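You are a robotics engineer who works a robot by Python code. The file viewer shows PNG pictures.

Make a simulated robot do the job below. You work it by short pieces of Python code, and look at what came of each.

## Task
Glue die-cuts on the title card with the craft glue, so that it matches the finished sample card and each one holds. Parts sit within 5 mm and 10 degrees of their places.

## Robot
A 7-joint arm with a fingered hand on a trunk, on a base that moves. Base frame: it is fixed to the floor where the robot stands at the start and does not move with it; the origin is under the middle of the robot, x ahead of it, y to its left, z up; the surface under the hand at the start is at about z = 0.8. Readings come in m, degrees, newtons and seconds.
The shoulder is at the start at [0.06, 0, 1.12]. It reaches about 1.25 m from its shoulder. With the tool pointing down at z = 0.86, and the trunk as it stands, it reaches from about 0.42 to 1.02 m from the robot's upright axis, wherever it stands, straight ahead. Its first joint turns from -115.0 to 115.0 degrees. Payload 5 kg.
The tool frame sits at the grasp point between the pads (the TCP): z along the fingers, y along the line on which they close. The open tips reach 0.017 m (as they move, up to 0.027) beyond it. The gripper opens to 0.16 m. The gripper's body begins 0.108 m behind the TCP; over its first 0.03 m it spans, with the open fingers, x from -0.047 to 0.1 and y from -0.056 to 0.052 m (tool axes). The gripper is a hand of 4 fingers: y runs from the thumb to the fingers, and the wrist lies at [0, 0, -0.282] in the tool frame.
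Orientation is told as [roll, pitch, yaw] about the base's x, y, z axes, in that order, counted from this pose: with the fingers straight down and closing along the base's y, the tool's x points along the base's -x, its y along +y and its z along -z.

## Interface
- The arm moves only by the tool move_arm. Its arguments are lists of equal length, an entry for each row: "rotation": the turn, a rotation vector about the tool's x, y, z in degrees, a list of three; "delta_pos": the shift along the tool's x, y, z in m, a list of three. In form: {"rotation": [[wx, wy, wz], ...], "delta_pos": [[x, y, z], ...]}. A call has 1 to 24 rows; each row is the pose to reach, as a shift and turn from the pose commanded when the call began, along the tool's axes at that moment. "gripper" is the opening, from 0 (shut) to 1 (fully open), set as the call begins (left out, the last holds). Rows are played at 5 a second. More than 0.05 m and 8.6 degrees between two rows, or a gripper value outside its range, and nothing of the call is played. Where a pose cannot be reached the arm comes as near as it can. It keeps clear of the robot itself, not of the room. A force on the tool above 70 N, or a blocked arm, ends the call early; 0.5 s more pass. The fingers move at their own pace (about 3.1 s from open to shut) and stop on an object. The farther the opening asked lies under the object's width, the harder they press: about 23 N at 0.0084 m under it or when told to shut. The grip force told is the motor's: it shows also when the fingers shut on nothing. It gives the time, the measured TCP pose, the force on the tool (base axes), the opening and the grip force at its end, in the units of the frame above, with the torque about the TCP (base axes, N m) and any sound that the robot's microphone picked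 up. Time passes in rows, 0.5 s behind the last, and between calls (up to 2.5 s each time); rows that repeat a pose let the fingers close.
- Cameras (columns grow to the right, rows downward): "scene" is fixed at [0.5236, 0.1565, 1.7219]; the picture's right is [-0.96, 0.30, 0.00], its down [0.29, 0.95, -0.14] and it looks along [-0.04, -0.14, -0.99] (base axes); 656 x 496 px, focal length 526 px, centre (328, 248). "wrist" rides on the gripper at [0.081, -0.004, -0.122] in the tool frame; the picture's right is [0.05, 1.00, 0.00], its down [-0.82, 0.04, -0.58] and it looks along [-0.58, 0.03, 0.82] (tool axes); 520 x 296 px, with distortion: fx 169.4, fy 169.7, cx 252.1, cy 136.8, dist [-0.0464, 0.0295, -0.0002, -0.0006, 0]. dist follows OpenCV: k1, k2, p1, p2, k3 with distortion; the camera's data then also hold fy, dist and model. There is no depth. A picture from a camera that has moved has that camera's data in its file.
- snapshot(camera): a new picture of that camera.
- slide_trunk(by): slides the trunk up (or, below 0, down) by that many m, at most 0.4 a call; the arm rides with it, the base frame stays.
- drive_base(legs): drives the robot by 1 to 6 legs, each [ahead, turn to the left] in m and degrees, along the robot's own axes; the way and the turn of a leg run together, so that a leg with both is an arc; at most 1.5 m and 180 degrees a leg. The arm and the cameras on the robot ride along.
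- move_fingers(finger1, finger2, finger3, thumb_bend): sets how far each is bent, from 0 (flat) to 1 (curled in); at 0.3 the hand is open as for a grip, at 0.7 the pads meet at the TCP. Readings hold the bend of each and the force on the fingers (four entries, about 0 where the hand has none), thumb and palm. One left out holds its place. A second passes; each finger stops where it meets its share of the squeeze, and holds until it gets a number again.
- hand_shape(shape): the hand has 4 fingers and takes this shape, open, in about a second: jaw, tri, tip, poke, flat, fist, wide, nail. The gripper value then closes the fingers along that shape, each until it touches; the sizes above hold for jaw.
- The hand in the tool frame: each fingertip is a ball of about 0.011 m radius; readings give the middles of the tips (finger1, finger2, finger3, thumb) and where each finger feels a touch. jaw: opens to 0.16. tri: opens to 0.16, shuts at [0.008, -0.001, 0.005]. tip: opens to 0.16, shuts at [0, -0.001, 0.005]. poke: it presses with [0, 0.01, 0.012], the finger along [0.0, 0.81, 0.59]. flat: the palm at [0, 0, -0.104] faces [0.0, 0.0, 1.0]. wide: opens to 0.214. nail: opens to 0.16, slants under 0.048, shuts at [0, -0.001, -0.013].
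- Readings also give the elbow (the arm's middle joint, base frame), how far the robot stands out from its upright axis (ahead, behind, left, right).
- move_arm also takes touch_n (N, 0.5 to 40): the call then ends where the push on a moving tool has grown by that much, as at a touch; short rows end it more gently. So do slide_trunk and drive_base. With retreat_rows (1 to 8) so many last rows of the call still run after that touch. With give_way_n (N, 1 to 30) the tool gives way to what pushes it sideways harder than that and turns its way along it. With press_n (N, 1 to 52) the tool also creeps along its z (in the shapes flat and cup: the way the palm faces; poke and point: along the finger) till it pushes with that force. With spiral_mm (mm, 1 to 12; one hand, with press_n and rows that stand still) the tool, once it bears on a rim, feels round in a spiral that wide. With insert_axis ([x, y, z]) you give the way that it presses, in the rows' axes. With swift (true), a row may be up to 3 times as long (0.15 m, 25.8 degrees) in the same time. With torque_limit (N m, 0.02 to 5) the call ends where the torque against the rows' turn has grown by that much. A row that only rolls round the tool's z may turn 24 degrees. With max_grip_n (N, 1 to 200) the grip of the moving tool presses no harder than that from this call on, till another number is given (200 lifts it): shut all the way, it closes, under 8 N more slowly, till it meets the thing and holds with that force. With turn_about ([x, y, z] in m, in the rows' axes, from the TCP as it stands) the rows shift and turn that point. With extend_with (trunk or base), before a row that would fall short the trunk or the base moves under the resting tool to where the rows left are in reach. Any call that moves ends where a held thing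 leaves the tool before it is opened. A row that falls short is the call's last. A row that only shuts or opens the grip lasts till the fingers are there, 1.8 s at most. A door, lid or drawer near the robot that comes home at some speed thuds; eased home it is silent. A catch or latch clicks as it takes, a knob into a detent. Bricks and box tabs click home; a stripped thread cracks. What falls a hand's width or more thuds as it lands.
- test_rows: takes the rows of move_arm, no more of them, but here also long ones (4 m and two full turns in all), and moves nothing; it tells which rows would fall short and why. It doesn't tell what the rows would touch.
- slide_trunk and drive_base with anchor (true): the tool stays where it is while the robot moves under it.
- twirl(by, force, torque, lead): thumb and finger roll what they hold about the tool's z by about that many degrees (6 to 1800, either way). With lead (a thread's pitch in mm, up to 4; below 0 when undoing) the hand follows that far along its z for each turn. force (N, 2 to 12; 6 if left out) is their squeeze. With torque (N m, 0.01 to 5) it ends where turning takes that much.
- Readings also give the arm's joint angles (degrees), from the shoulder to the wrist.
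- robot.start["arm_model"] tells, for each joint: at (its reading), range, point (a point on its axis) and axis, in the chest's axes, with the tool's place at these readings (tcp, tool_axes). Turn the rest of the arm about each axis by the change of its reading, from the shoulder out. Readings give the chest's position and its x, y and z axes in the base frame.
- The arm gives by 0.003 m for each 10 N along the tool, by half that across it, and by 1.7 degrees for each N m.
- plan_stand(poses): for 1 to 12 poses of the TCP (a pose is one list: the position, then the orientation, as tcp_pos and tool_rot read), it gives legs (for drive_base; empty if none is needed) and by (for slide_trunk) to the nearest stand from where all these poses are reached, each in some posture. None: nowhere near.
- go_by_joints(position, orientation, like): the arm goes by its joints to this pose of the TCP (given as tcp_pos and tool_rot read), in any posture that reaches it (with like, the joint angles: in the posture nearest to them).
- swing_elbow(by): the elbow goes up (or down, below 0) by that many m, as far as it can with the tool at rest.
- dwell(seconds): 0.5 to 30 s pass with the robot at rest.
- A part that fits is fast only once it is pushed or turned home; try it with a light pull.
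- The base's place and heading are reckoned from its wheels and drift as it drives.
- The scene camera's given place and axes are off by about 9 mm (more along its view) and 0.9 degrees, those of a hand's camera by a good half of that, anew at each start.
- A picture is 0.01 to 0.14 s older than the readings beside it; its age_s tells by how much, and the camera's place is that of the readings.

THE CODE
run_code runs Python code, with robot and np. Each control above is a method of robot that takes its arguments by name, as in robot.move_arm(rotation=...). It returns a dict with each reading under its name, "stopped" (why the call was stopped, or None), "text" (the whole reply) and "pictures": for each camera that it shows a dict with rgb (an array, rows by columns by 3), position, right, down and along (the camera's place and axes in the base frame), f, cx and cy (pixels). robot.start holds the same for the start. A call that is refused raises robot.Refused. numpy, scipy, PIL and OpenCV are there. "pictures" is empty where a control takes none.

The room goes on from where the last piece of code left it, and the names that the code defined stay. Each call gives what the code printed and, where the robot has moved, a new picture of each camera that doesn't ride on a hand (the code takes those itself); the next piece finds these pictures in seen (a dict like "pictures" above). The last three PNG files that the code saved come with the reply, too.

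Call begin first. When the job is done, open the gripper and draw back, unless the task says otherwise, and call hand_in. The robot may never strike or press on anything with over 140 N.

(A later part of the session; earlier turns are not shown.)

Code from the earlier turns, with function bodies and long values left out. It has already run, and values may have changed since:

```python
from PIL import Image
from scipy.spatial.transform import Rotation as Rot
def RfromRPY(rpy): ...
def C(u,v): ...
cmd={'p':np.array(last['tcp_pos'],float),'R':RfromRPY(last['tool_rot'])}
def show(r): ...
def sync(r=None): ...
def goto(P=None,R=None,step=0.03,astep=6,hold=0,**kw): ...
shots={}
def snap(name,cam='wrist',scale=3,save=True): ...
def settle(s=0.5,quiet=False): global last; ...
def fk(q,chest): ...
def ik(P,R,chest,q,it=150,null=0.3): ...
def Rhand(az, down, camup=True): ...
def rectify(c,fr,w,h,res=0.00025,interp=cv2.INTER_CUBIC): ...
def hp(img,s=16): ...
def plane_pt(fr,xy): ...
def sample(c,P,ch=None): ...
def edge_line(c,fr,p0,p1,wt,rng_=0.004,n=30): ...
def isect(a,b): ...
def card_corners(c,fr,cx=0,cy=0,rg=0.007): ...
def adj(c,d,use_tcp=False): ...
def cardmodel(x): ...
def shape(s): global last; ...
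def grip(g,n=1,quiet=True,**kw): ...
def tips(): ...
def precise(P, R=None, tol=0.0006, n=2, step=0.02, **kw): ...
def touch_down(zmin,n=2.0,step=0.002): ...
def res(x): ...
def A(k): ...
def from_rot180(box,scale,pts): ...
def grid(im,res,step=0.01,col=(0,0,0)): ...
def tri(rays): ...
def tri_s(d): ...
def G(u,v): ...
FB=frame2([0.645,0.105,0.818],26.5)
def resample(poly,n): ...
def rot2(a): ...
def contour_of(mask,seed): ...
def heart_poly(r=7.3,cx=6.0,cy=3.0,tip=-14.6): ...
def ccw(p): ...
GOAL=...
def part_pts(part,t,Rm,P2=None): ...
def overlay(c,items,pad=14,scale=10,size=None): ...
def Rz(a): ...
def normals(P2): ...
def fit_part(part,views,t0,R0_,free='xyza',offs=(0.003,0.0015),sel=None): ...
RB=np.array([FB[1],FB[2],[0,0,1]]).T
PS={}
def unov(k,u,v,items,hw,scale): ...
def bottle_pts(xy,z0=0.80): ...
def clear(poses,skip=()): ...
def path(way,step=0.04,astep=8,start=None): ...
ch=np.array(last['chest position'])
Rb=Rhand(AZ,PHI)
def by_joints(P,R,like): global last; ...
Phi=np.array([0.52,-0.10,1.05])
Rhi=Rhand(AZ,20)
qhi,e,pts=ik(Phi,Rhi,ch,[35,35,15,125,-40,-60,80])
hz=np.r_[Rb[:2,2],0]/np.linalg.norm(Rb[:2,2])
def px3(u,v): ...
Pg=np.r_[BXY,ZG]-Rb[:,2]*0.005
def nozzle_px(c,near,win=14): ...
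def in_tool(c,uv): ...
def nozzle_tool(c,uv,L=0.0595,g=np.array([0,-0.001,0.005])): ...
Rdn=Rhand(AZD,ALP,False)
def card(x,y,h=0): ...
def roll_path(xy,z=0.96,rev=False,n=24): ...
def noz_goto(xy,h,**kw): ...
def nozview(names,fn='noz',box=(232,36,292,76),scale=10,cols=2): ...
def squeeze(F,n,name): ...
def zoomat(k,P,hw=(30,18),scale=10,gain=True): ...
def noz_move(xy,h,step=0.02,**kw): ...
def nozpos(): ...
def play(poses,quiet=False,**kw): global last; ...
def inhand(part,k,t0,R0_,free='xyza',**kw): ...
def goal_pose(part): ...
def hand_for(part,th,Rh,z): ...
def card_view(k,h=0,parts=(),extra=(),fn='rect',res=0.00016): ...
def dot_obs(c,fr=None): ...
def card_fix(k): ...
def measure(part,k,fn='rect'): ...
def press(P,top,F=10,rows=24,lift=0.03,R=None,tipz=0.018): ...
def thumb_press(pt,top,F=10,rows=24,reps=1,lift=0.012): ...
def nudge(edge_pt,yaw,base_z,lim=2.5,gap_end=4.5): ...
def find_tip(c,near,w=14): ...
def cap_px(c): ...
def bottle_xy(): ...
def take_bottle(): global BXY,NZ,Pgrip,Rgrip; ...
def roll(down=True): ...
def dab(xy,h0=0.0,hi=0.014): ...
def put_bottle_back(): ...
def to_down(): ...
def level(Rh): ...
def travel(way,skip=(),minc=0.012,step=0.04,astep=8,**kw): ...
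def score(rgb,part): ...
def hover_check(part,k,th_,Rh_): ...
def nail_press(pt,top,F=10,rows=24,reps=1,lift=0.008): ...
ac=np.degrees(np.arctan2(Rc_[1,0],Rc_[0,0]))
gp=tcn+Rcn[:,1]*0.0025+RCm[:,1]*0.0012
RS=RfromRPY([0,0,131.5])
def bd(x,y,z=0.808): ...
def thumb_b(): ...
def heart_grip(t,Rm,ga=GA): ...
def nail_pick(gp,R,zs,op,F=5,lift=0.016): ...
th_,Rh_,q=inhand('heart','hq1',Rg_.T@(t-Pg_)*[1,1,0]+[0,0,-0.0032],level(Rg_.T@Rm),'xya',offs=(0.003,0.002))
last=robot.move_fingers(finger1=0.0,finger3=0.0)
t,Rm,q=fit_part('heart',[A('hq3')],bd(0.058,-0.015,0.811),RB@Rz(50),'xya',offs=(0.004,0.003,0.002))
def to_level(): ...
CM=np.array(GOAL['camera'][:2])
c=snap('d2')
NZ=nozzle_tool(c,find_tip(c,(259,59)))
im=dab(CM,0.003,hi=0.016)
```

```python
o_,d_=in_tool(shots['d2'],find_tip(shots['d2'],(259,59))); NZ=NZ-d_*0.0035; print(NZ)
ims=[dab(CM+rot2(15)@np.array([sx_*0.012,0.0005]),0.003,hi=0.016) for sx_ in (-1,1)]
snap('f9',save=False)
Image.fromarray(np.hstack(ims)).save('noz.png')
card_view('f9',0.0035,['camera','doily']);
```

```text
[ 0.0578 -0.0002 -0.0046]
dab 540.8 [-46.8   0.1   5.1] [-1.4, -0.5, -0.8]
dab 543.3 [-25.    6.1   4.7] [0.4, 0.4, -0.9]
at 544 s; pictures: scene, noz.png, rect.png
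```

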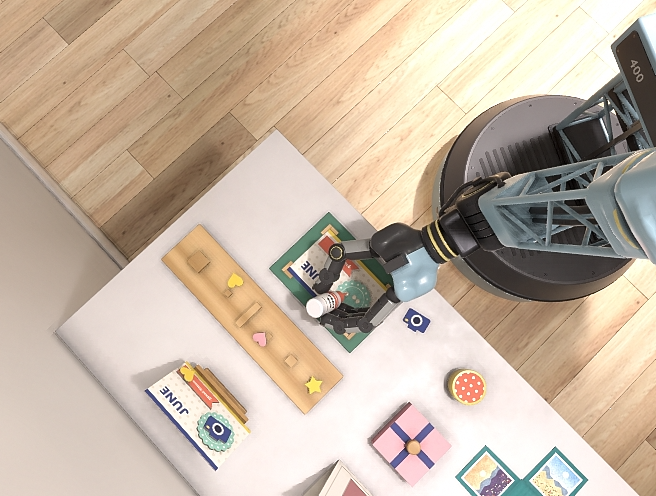

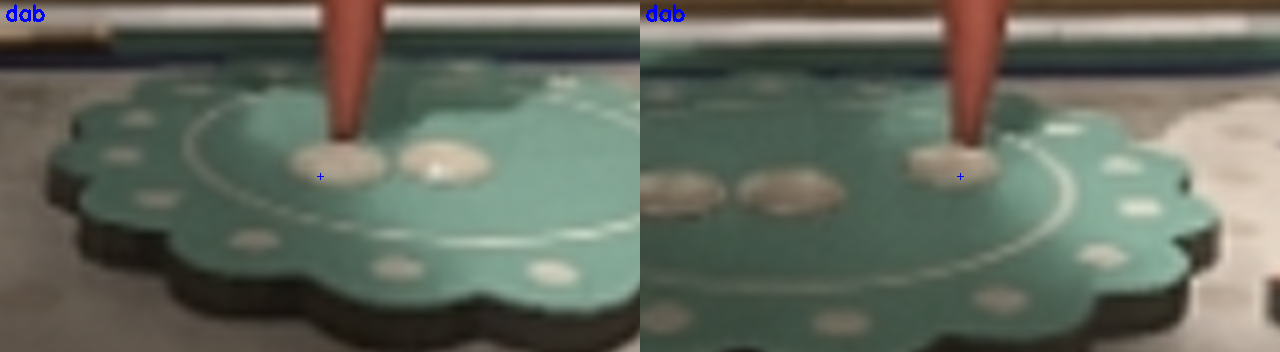

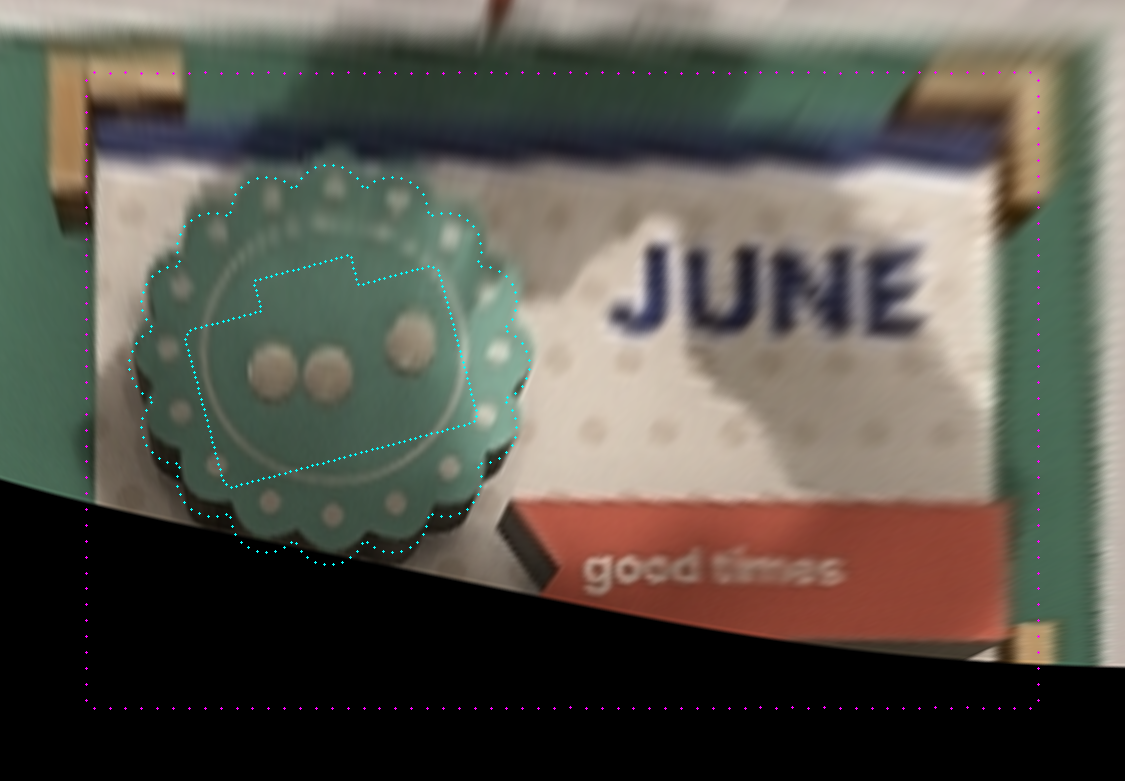

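```python
def to_down_pos(P,yaw,q0):
    R=RfromRPY([0,0,yaw]); q,e,pts=ik(np.array(P),R,ch,q0,null=0.05); 
    qs=[np.array(last['joint angles'])*(1-s_)+q*s_ for s_ in np.linspace(0,1,14)]
    cl=clear([fk(q_,ch)[:2] for q_ in qs]); print(q.round(),e,cl)
    assert e<1e-3 and min(cl.values())>0.03
    by_joints(P,R,q)
put_bottle_back()
to_down_pos([0.46,0.14,1.04],131.5,[-20,25,-10,105,5,50,130])
shape('nail')
t,Rm=PS['camera']; ac=np.degrees(np.arctan2(Rm[1,0],Rm[0,0])); RS=RfromRPY([0,0,ac+180])
gp=t+Rm[:,1]*0.0025+RS[:,1]*0.0012
travel([([gp[0],gp[1],0.92],RS),([gp[0],gp[1],0.86],RS)],gripper=0.035/0.16,step=0.02,minc=0.008,quiet=True)
if last['opening']>0.04: grip(0.035/0.16,1)
travel([([gp[0],gp[1],0.828],RS)],step=0.02,minc=0.008); print(last['joint angles'],last['fingertips'])
c=snap('cs1',save=False)
t2,Rm2,q=fit_part('camera',[A('cs1')],t,Rm,'xya'); print(t2-t,q)
assert q>0.3 and np.linalg.norm(t2-t)<0.004
gp=(t+t2)/2+Rm[:,1]*0.0025+RS[:,1]*0.0012
nail_pick(gp,RS,0.800,0.035,lift=0.024)
c=snap('cs2')
th_,Rh_,q=inhand('camera','cs2',np.array([0,0.001,-0.0032]),level(RS.T@Rm),'xya'); print(th_,Rh_,q)
```

```text
[-20.5, 30.7, -22.1, 132.8, -17.8, -46.5, -71.5]
every row is in reach
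548.8 [25.1, 32.6, 29.9, 132.7, -1.1, -42.5, 72.7] [0.7, 2.2, 0.8, 0.1, 3.8, 0.1]
t 550.5 pos [0.5675, -0.0743, 0.8578] rot [-1.0, 84.0, -160.9] F [-0.7, -1.1, -0.3] T [0.01, -0.06, 0.0] open 0.0234 ff 4.0 stopped None
t 552.2 pos [0.5674, -0.0728, 0.8483] rot [-1.0, 83.9, -160.9] F [0.2, 0.4, -0.6] T [0.02, 0.0, -0.02] open 0.0235 ff 3.2 stopped stopped in row 6: the force on the tool changed by as much as was asked; the commanded pose now lies on the row's line, as far along as the tool got
[0.9, 2.0, 0.8, 0.0, 3.7, 0.1]
bottle [ 0.5732 -0.0722]
[-41.  24. -35. 107.  17.  54. 137.] 3.1033827827637905e-16 {'bottle': np.float64(0.019), 'sample': np.float64(0.233), 'gift': np.float64(0.204), 'round': np.float64(0.214)}
Traceback (most recent call last):
  File "code80", line 9, in <module>
    to_down_pos([0.46,0.14,1.04],131.5,[-20,25,-10,105,5,50,130])
    ~~~~~~~~~~~^^^^^^^^^^^^^^^^^^^^^^^^^^^^^^^^^^^^^^^^^^^^^^^^^^
  File "code80", line 6, in to_down_pos
    assert e<1e-3 and min(cl.values())>0.03
           ^^^^^^^^^^^^^^^^^^^^^^^^^^^^^^^^
AssertionError
at 556 s; pictures: scene
```

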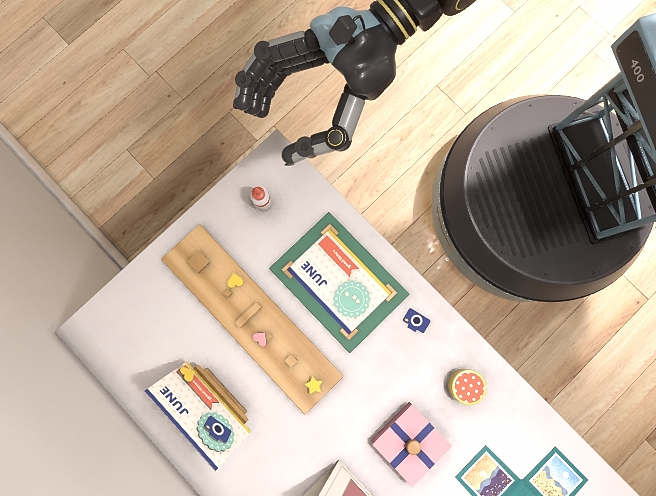

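```python
travel([([0.54,-0.02,1.11],Rhand(10,28))],step=0.04,quiet=True); print(last['joint angles'])
to_down_pos([0.48,0.14,1.10],131.5,[-20,25,-10,105,5,50,130])
shape('nail')
t,Rm=PS['camera']; ac=np.degrees(np.arctan2(Rm[1,0],Rm[0,0])); RS=RfromRPY([0,0,ac+180])
gp=t+Rm[:,1]*0.0025+RS[:,1]*0.0012
travel([([gp[0],gp[1],0.94],RS),([gp[0],gp[1],0.86],RS)],gripper=0.035/0.16,step=0.025,minc=0.008,quiet=True)
if last['opening']>0.04: grip(0.035/0.16,1)
travel([([gp[0],gp[1],0.828],RS)],step=0.02,minc=0.008); print(last['joint angles'],last['fingertips'])
c=snap('cs1',save=False)
t2,Rm2,q=fit_part('camera',[A('cs1')],t,Rm,'xya'); print(t2-t,q)
assert q>0.3 and np.linalg.norm(t2-t)<0.004
gp=(t+t2)/2+Rm[:,1]*0.0025+RS[:,1]*0.0012
nail_pick(gp,RS,0.800,0.035,lift=0.024)
c=snap('cs2')
th_,Rh_,q=inhand('camera','cs2',np.array([0,0.001,-0.0032]),level(RS.T@Rm),'xya'); print(th_,Rh_,q)
```

```text
[50.8, 14.9, 46.9, 135.2, -17.5, -26.0, 89.1]
[-40.  23. -35. 101.  14.  61. 139.] 3.9082074843334134e-16 {'bottle': np.float64(0.099), 'sample': np.float64(0.248), 'gift': np.float64(0.255), 'round': np.float64(0.268)}
t 565.2 pos [0.4792, 0.1411, 1.1008] rot [0.0, 0.3, 131.4] F [0.3, -0.2, 0.2] T [0.0, -0.04, -0.01] open 0.0584 ff 0.1 stopped None
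[-39.0, 22.1, -32.7, 100.7, 13.1, 61.0, 140.3] [0.0544, 0.1191, 1.5653]
t 570.0 pos [0.3834, 0.1997, 0.8281] rot [0.0, -0.3, 131.1] F [0.2, -0.7, 0.0] T [-0.01, -0.01, 0.03] open 0.0357 ff 0.0 stopped None
[-39.3, 36.2, -21.7, 120.5, 28.1, 28.3, 135.1] [[0.0299, 0.1248, -0.0144], [0.0006, 0.0285, -0.0117], [-0.0303, 0.1251, -0.0152], [-0.0004, -0.0308, -0.0136]]
[0.0001 0.0009 0.    ] 0.45359499660716796
t 573.3 pos [0.3822, 0.2007, 0.799] rot [0.0, 0.5, 131.1] F [0.1, 0.0, 2.5] T [0.04, -0.07, -0.02] open 0.0359 ff 0.0 stopped None
[None, [-0.0054, 0.022, -0.0011], None, [-0.0001, -0.0312, -0.0011]] [0.1, 0.6, 0.0, 0.0, 1.7, 0.0]
t 575.4 pos [0.3822, 0.2005, 0.7984] rot [0.0, 0.5, 131.1] F [-0.7, -0.8, 4.0] T [0.03, -0.03, -0.01] open 0.0213 ff 5.1 stopped None
[[0.0303, 0.1052, -0.0009], [0.0, 0.0204, -0.0121], [-0.0296, 0.1011, 0.001], [0.0, -0.0264, -0.0136]] [None, [-0.0023, 0.0133, -0.0024], None, [-0.001, -0.0199, -0.0023]] [0.0, 5.3, 0.1, 0.0, 6.2, 0.0]
t 576.5 pos [0.3829, 0.202, 0.8221] rot [0.1, 0.5, 131.1] F [0.0, -0.2, -0.9] T [-0.03, 0.01, -0.01] open 0.0212 ff 5.1 stopped None
[[0.0299, 0.1006, 0.0019], [0.0, 0.0204, -0.0121], [-0.0299, 0.0998, 0.0017], [0.0, -0.0264, -0.0136]] [None, [-0.003, 0.0129, -0.003], None, [-0.0006, -0.0181, -0.0016]] [0.1, 3.9, 0.0, 0.1, 3.7, 0.1]
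[-0.001   0.0002 -0.0032] [[ 1.      0.0059  0.    ]
 [ 0.0059 -1.     -0.    ]
 [-0.     -0.     -1.    ]] 0.4092878614293734
at 577 s; pictures: scene, cs2.png, ov.png
```

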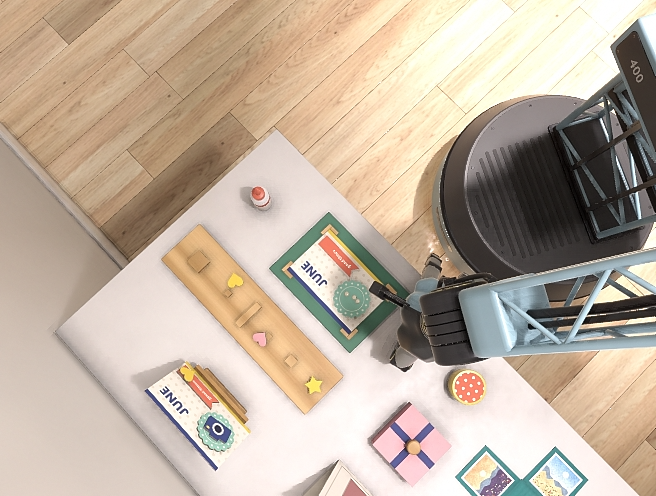

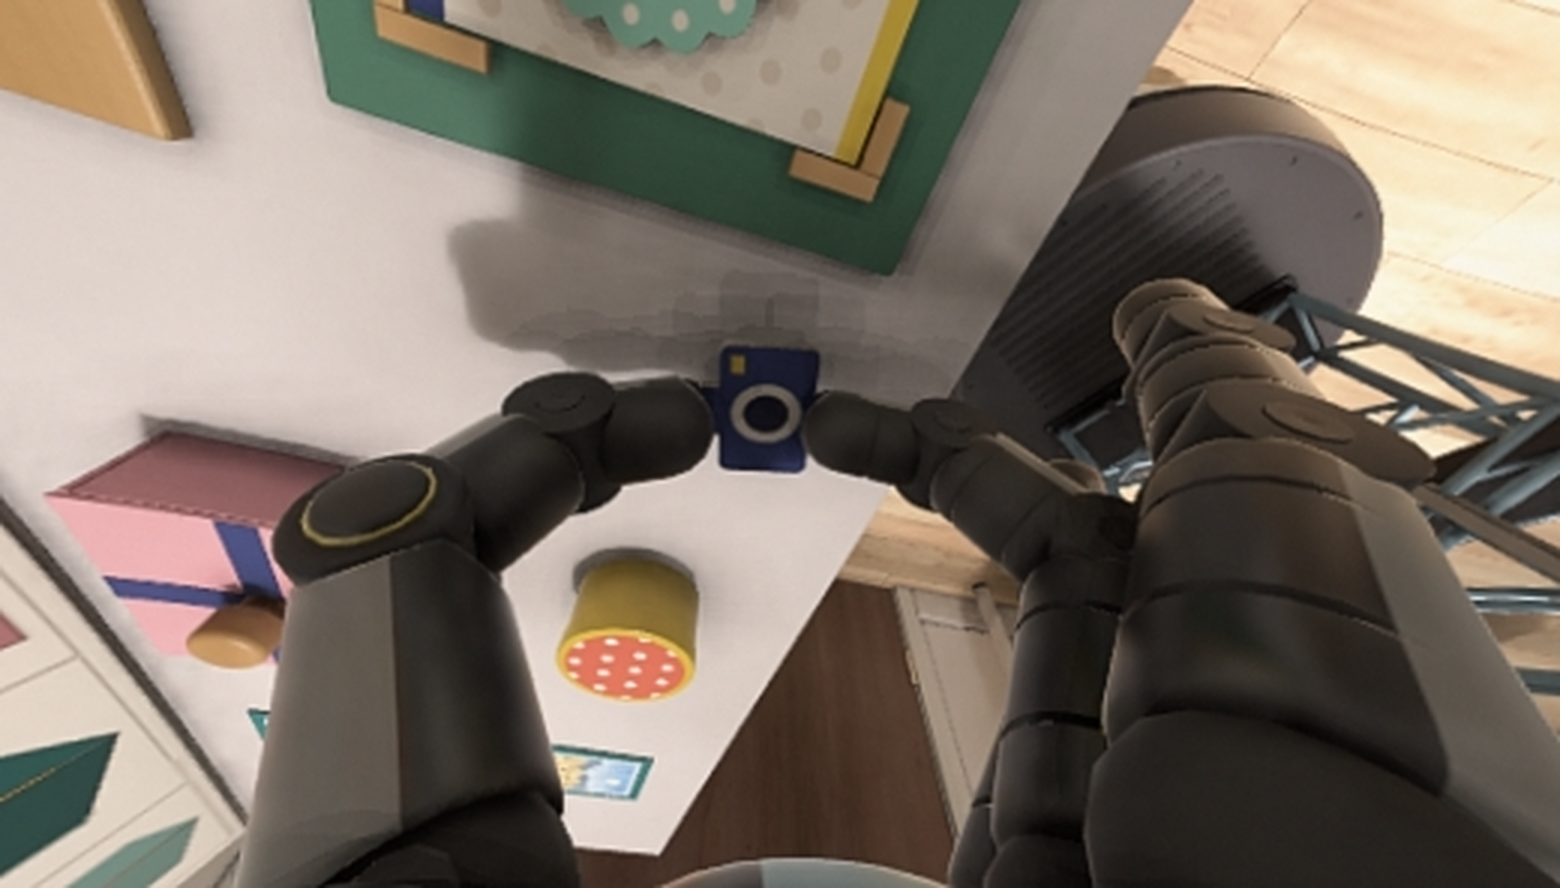

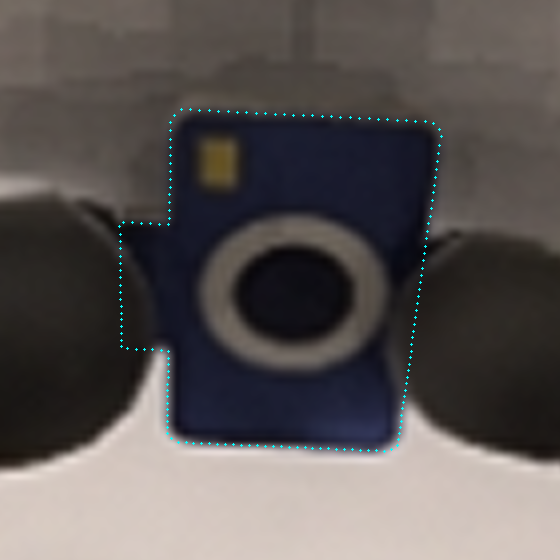

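```python
import inspect
sync()
print(cmd['p'])
P,R,yw=hand_for('camera',th_,Rh_,0.817)
print(P,yw)
```

```text
[0.3829 0.202  0.8221]
[0.4735 0.1318 0.817 ] 131.79999999998228
at 577 s; pictures: none, as the robot has not moved
```

```python
goto([cmd['p'][0],cmd['p'][1],0.832],cmd['R'],step=0.01,quiet=True)
goto([P[0],P[1],0.832],R,step=0.02,quiet=True)
goto(P,R,step=0.008,hold=1)
dxy,da,q,zt=hover_check('camera','cam_h1',th_,Rh_)
```

```text
t 579.6 pos [0.4735, 0.1315, 0.8156] rot [0.0, -0.1, 131.6] F [0.5, -0.1, 0.3] T [0.0, 0.04, -0.01] open 0.0212 ff 5.1 stopped None
in hand [-0.0007  0.0002 -0.0032] 0.4586600430648212 [None, [-0.0022, 0.0128, -0.0033], None, [-0.0029, -0.0174, -0.0021]]
card_fix 9 dots, shift [-0.6  0.8 -0.3] median res 0.16
trim [ 0.422  -0.2907 -0.    ] true z 0.8152812407774687 angle 0.007804115584717391
at 580 s; pictures: scene, cam_h1.png, ov.png, rect.png
```

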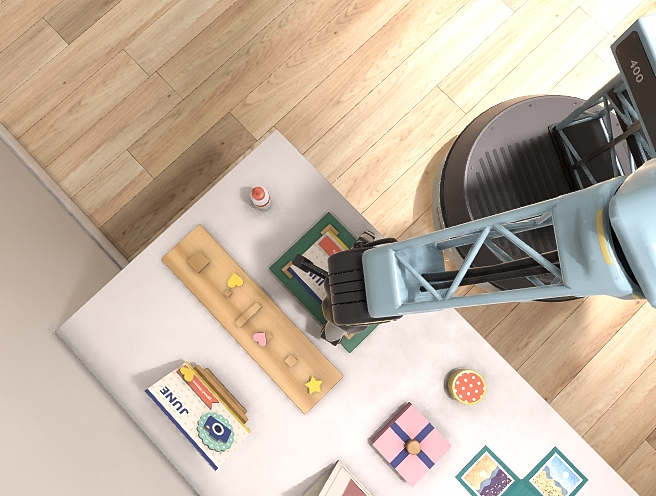

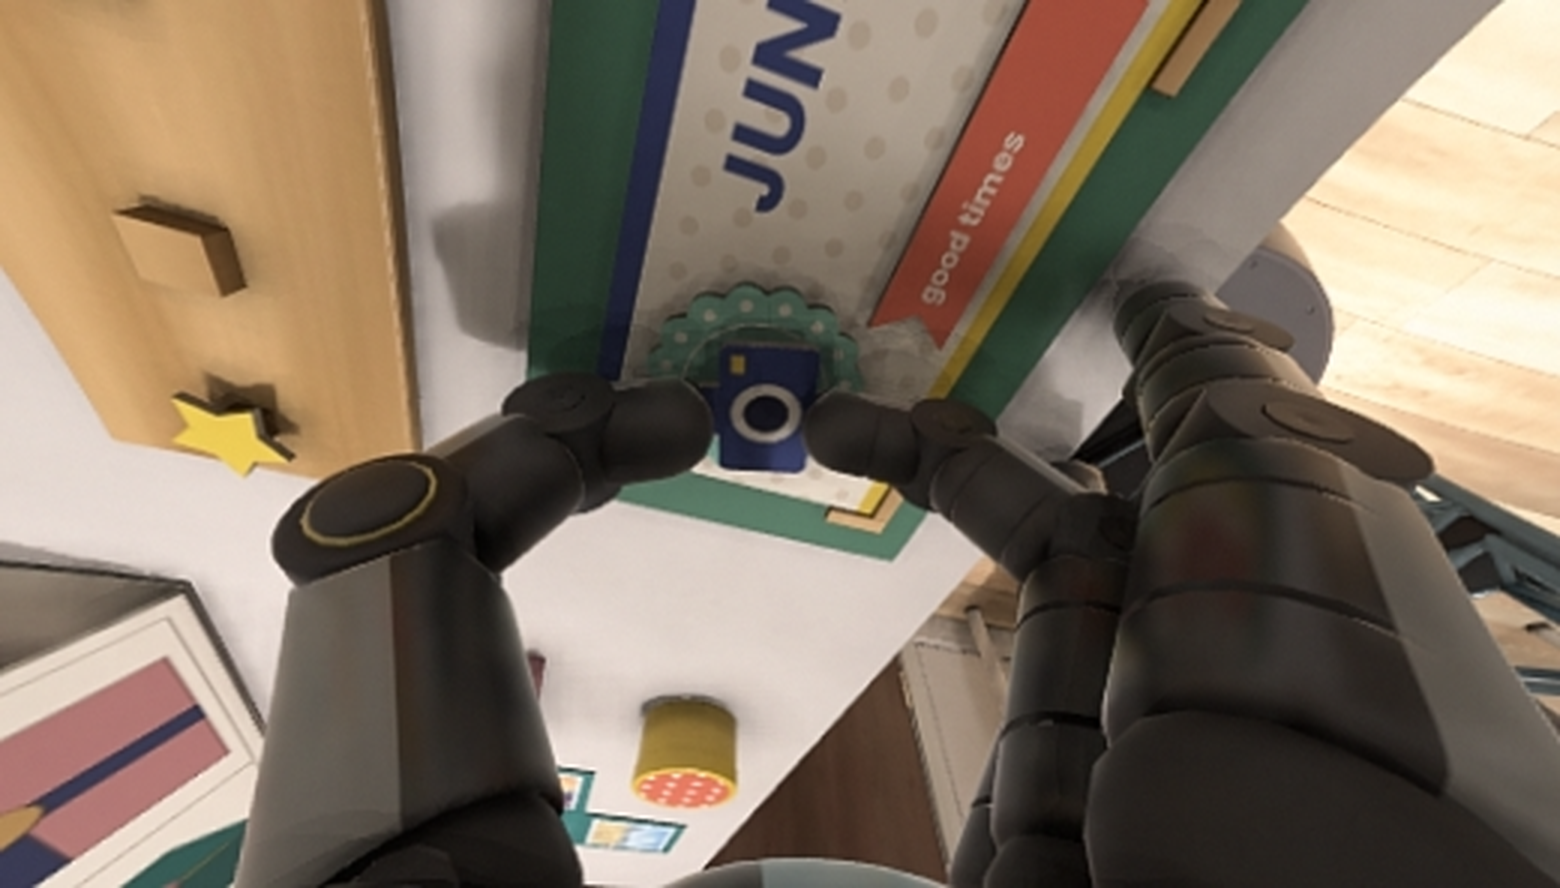

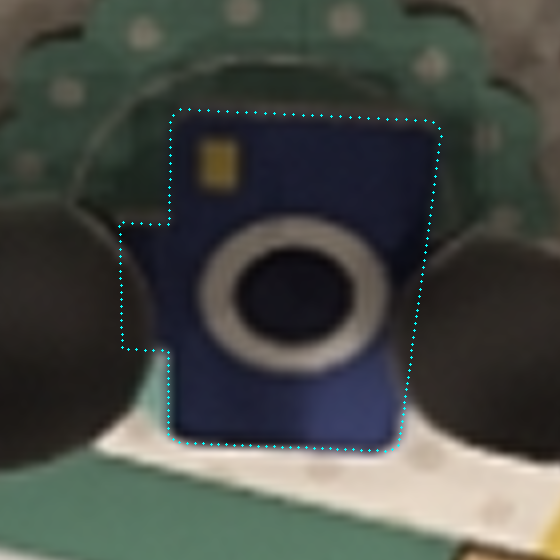

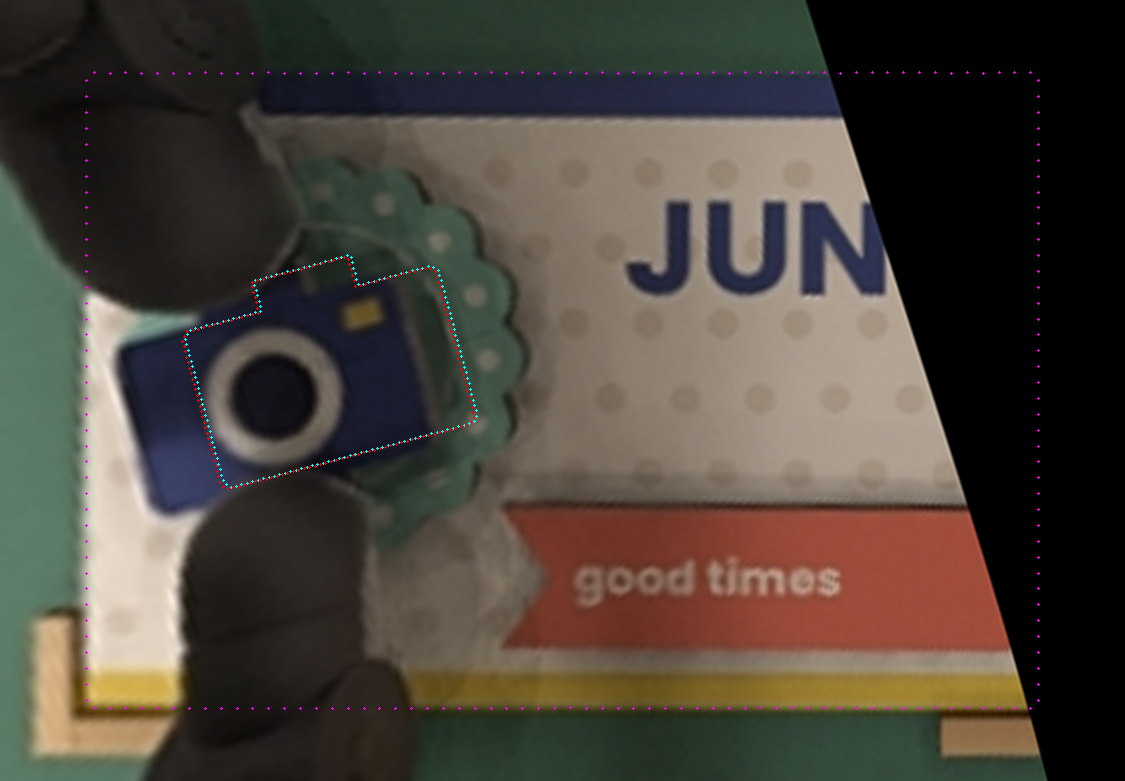

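```python
goto(cmd['p']+dxy+[0,0,-0.003],cmd['R'])
r=play([(cmd['p'].copy(),cmd['R'])]*5,press_n=4)
print(r['tcp_pos'],r.get('mean force'),r.get('touch'))
if r['tcp_pos'][2]<0.8108:
    grip(0.034/0.16,3)
    goto(cmd['p']+[0,0,0.022],cmd['R'],step=0.008)
    snap('cam_m1'); measure('camera','cam_m1')
```

```text
t 580.2 pos [0.4745, 0.1316, 0.8132] rot [-0.1, -0.1, 131.6] F [0.1, 0.2, 0.2] T [-0.04, 0.0, -0.01] open 0.0212 ff 4.6 stopped None
t 581.4 pos [0.4746, 0.1321, 0.8112] rot [0.4, 0.0, 131.4] F [-0.2, 1.3, 2.5] T [-0.19, 0.2, -0.01] open 0.0212 ff 4.9 stopped None
[0.4746, 0.1321, 0.8112] [0.42, 0.47, 1.72] [[0.0298, 0.1005, 0.0109], [-0.0021, 0.0133, -0.0021], [-0.0299, 0.1, 0.0107], [-0.002, -0.0185, -0.002]]
at 581 s; pictures: scene
```

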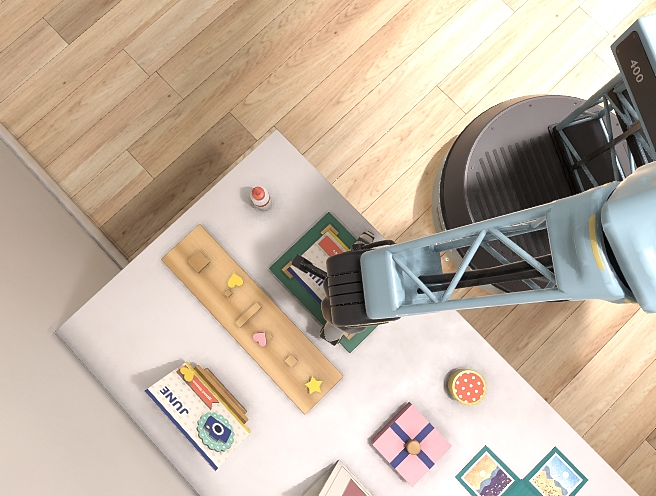

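```python
last=robot.move_fingers(finger1=0.0,finger3=0.0)
print(last['tcp_pos'],last['tool_rot'],last.get('touch'),last['fingertips'],last['finger forces'],cmd['p'])
r=play([(cmd['p'].copy(),cmd['R'])]*5,press_n=4)
print(r['tcp_pos'],r.get('mean force'),r.get('touch'))
c=snap('cam_d')
```

```text
[0.4746, 0.131, 0.8097] [-0.1, 0.0, 131.6] [None, [-0.0017, 0.013, -0.0033], None, [-0.0019, -0.0175, -0.0015]] [[0.0303, 0.1088, -0.0016], [0.0, 0.0204, -0.0121], [-0.0298, 0.1085, -0.0022], [0.0, -0.0264, -0.0136]] [0.0, 4.9, 0.1, 0.0, 4.7, 0.0] [0.4746 0.1321 0.8112]
t 583.5 pos [0.4747, 0.131, 0.8093] rot [-0.2, 0.0, 131.6] F [0.1, 2.1, 3.2] T [0.03, -0.01, 0.02] open 0.1255 ff 6.3 stopped None
[0.4747, 0.131, 0.8093] [-0.09, 0.29, 3.31] [None, [-0.0024, 0.013, -0.0028], None, [-0.0015, -0.0177, -0.002]]
at 584 s; pictures: scene, cam_d.png
```

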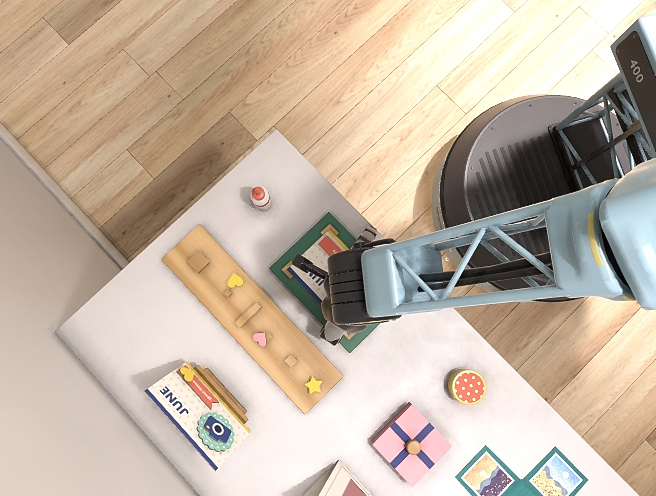

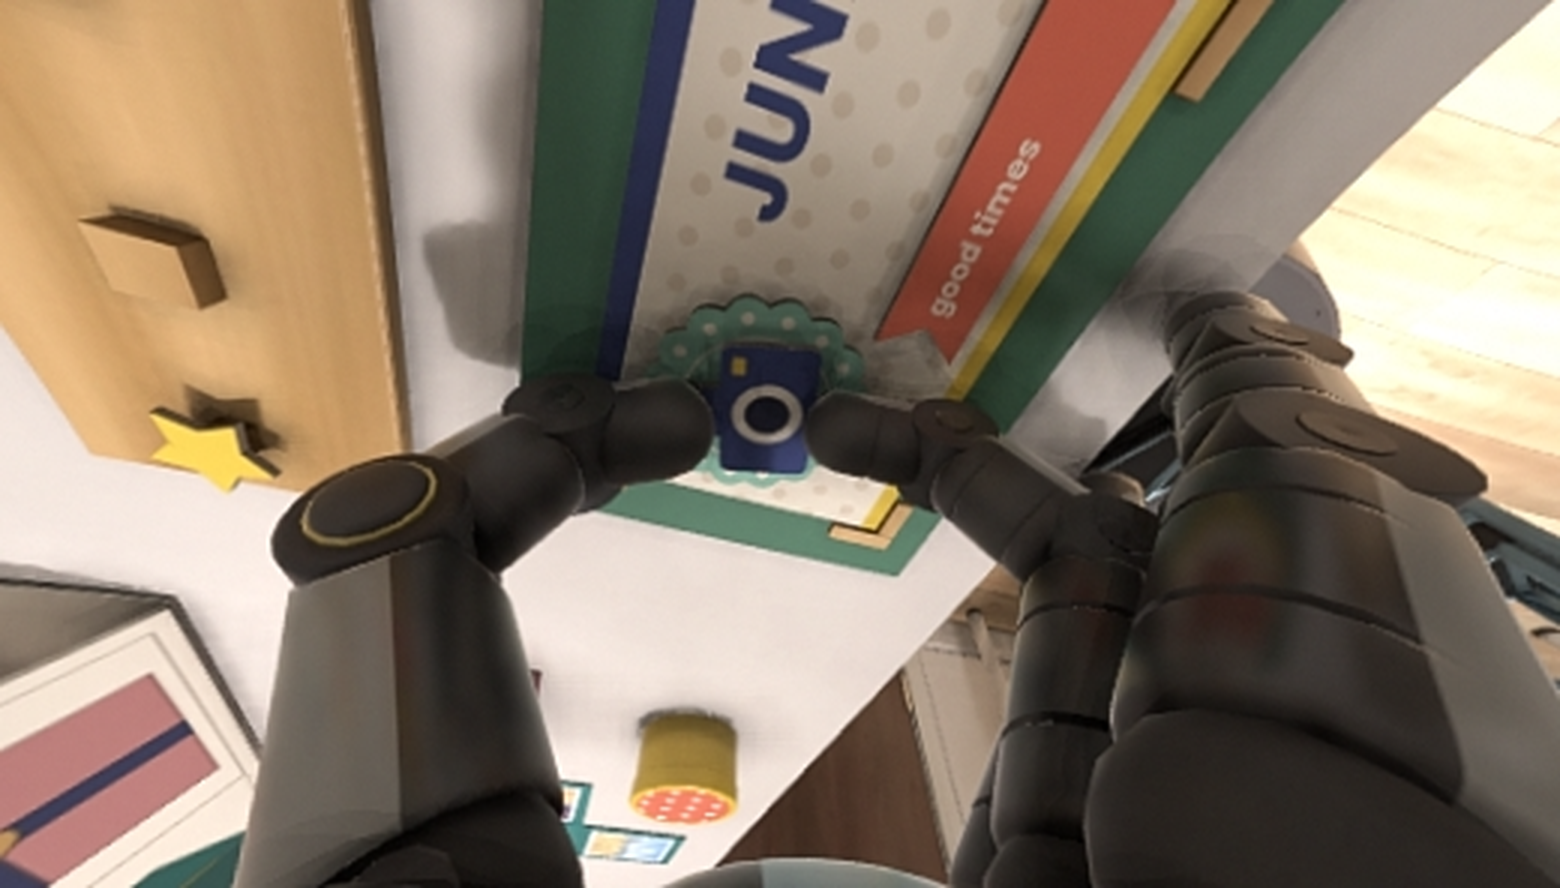

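```python
sync()
grip(0.034/0.16,2)
print(last.get('touch'))
goto(cmd['p']+[0,0,0.022],cmd['R'],step=0.008)
snap('cam_m1'); measure('camera','cam_m1')
```

```text
[None, [-0.0005, 0.0215, -0.0007], None, None]
t 586.5 pos [0.4739, 0.132, 0.8292] rot [-0.2, 0.1, 131.6] F [1.7, -0.3, -0.6] T [-0.02, 0.01, -0.01] open 0.0354 ff 0.1 stopped None
card_fix 8 dots, shift [0.4 1.  0.9] median res 0.09
camera error mm [-0.4 -0. ] deg 0.6 q 0.53
at 587 s; pictures: scene, cam_m1.png, rect.png
```

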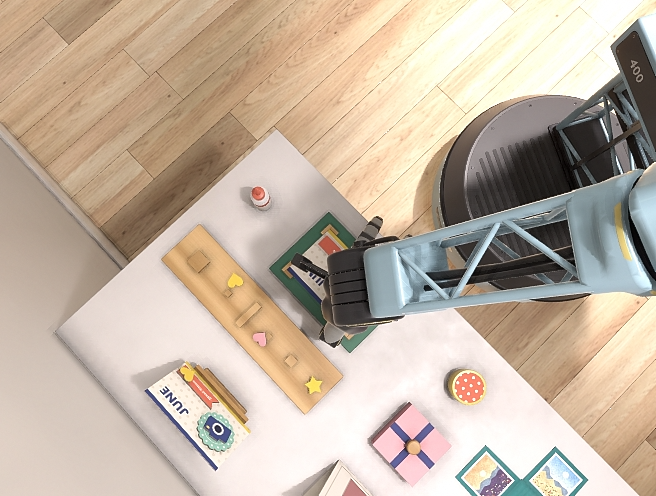

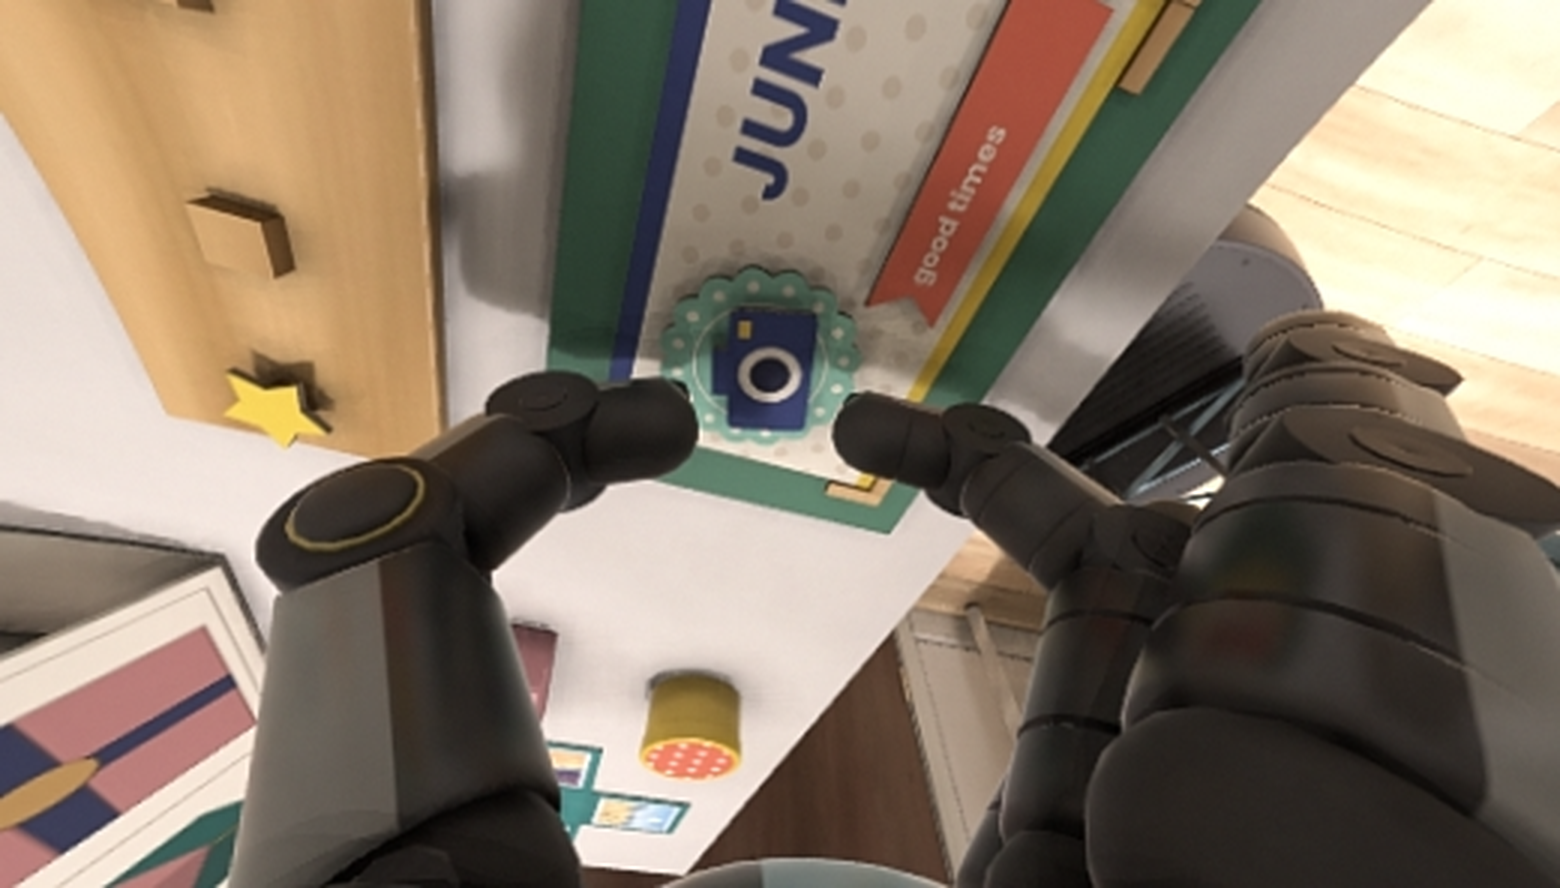

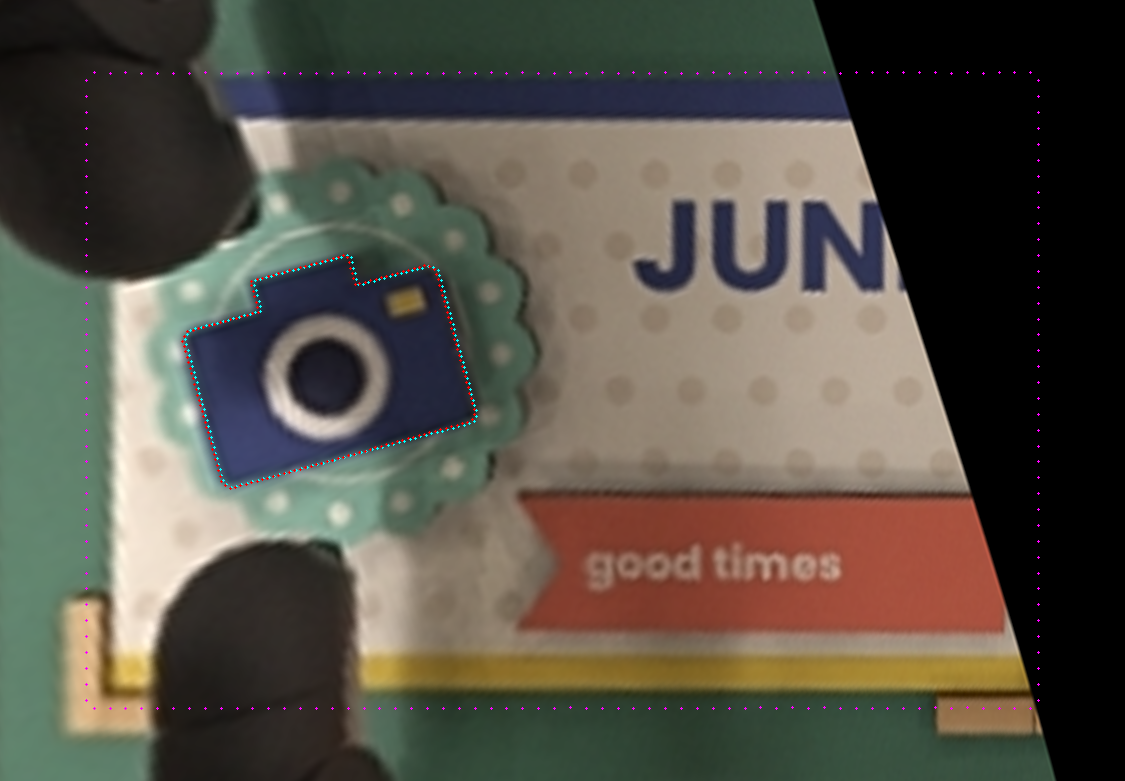

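```python
ca,sa=np.cos(np.radians(15)),np.sin(np.radians(15))
for u in (0,0.009,-0.009,0):
    nail_press(card(-0.037+u*ca,0.0026+u*sa),0.812,rows=24)
goto(cmd['p']+[0,0,0.016],cmd['R'],step=0.008)
snap('cam_m2'); measure('camera','cam_m2')
```

```text
593.1 z 0.8122 [-0.43, 0.66, 9.66] [array([-37.1,   0.2,   8. ])] [0.0, 0.0, 0.0, 0.1, 10.3, 0.0] None None
600.0 z 0.8112 [-1.35, 0.89, 9.05] [array([-30.8,  -2.9,   7.4])] [0.0, 0.1, 0.0, 0.1, 9.8, 0.0] None None
607.0 z 0.8111 [-0.24, 0.12, 8.89] [array([-44.4,  -8. ,   6.9])] [0.0, 0.0, 0.0, 0.0, 10.7, 0.0] None None
613.9 z 0.8091 [-0.62, 0.4, 8.82] [array([-39.3,  -7.1,   5.8])] [0.0, 0.1, 0.0, 0.0, 10.7, 0.0] None None
t 615.6 pos [0.4484, 0.1094, 0.8303] rot [-1.7, 0.0, 131.8] F [0.1, 0.2, -0.5] T [0.04, -0.02, 0.04] open 0.0355 ff 0.1 stopped None
card_fix 14 dots, shift [-0.8  0.5  0.1] median res 0.15
camera error mm [-0.1  0. ] deg 0.9 q 0.37
at 616 s; pictures: scene, cam_m2.png, rect.png
```

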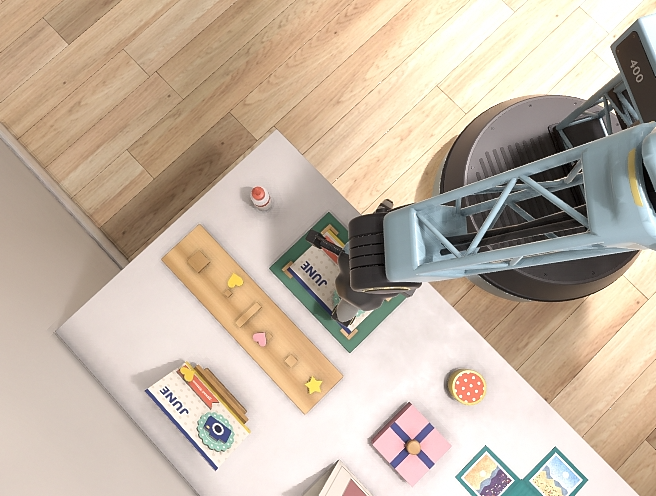

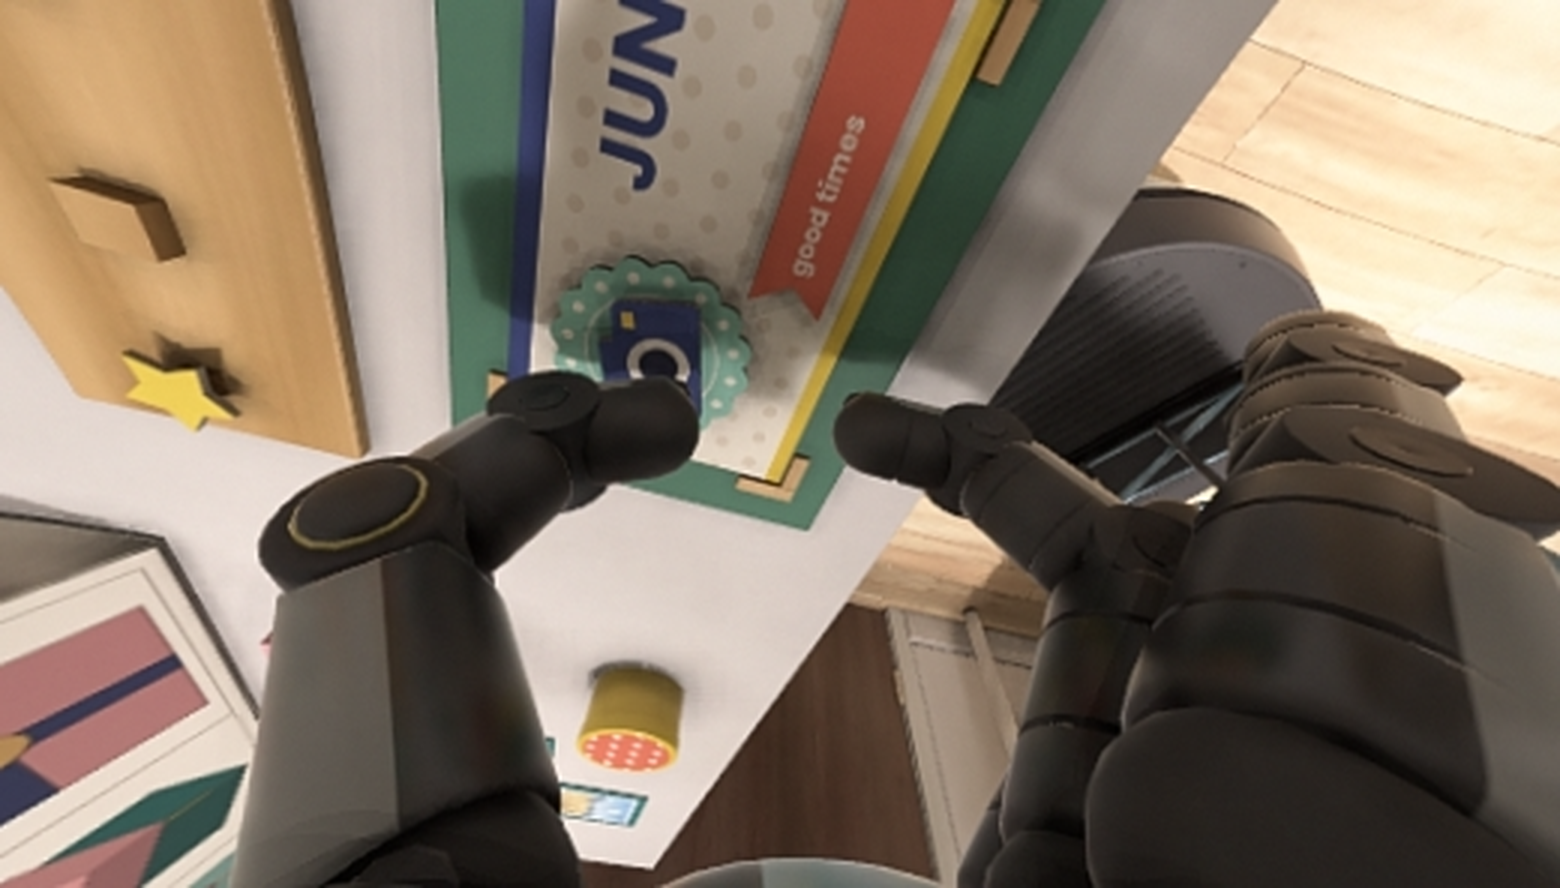

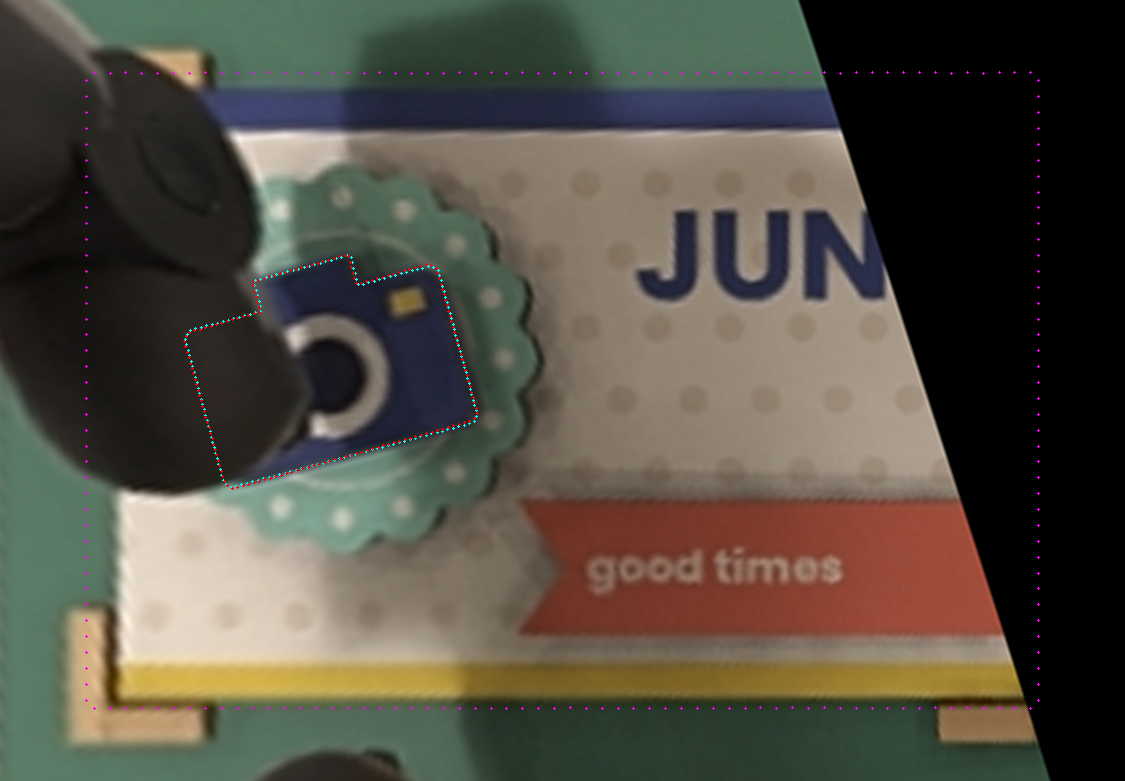

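```python
to_level()
c=snap('gb_pre')
```

```text
{'bottle': np.float64(0.069), 'sample': np.float64(0.267), 'gift': np.float64(0.363), 'round': np.float64(0.368)}
t 628.0 pos [0.5189, -0.1001, 1.0498] rot [0.0, 69.8, -160.2] F [-0.2, -0.1, 0.2] T [-0.03, 0.04, -0.04] open 0.0609 ff 0.0 stopped None
[49.7, 25.9, 27.8, 135.4, -51.8, -46.9, 99.6] [0.0458, -0.1806, 1.5514]
t 631.4 pos [0.5257, -0.0862, 0.8518] rot [-1.5, 84.0, -161.1] F [-0.2, 0.3, 1.3] T [-0.03, 0.02, -0.01] open 0.0609 ff 0.0 stopped None
[45.9, 61.8, 21.4, 128.5, -50.9, -73.9, 71.8] 0.0609
at 631 s; pictures: scene, gb_pre.png
```

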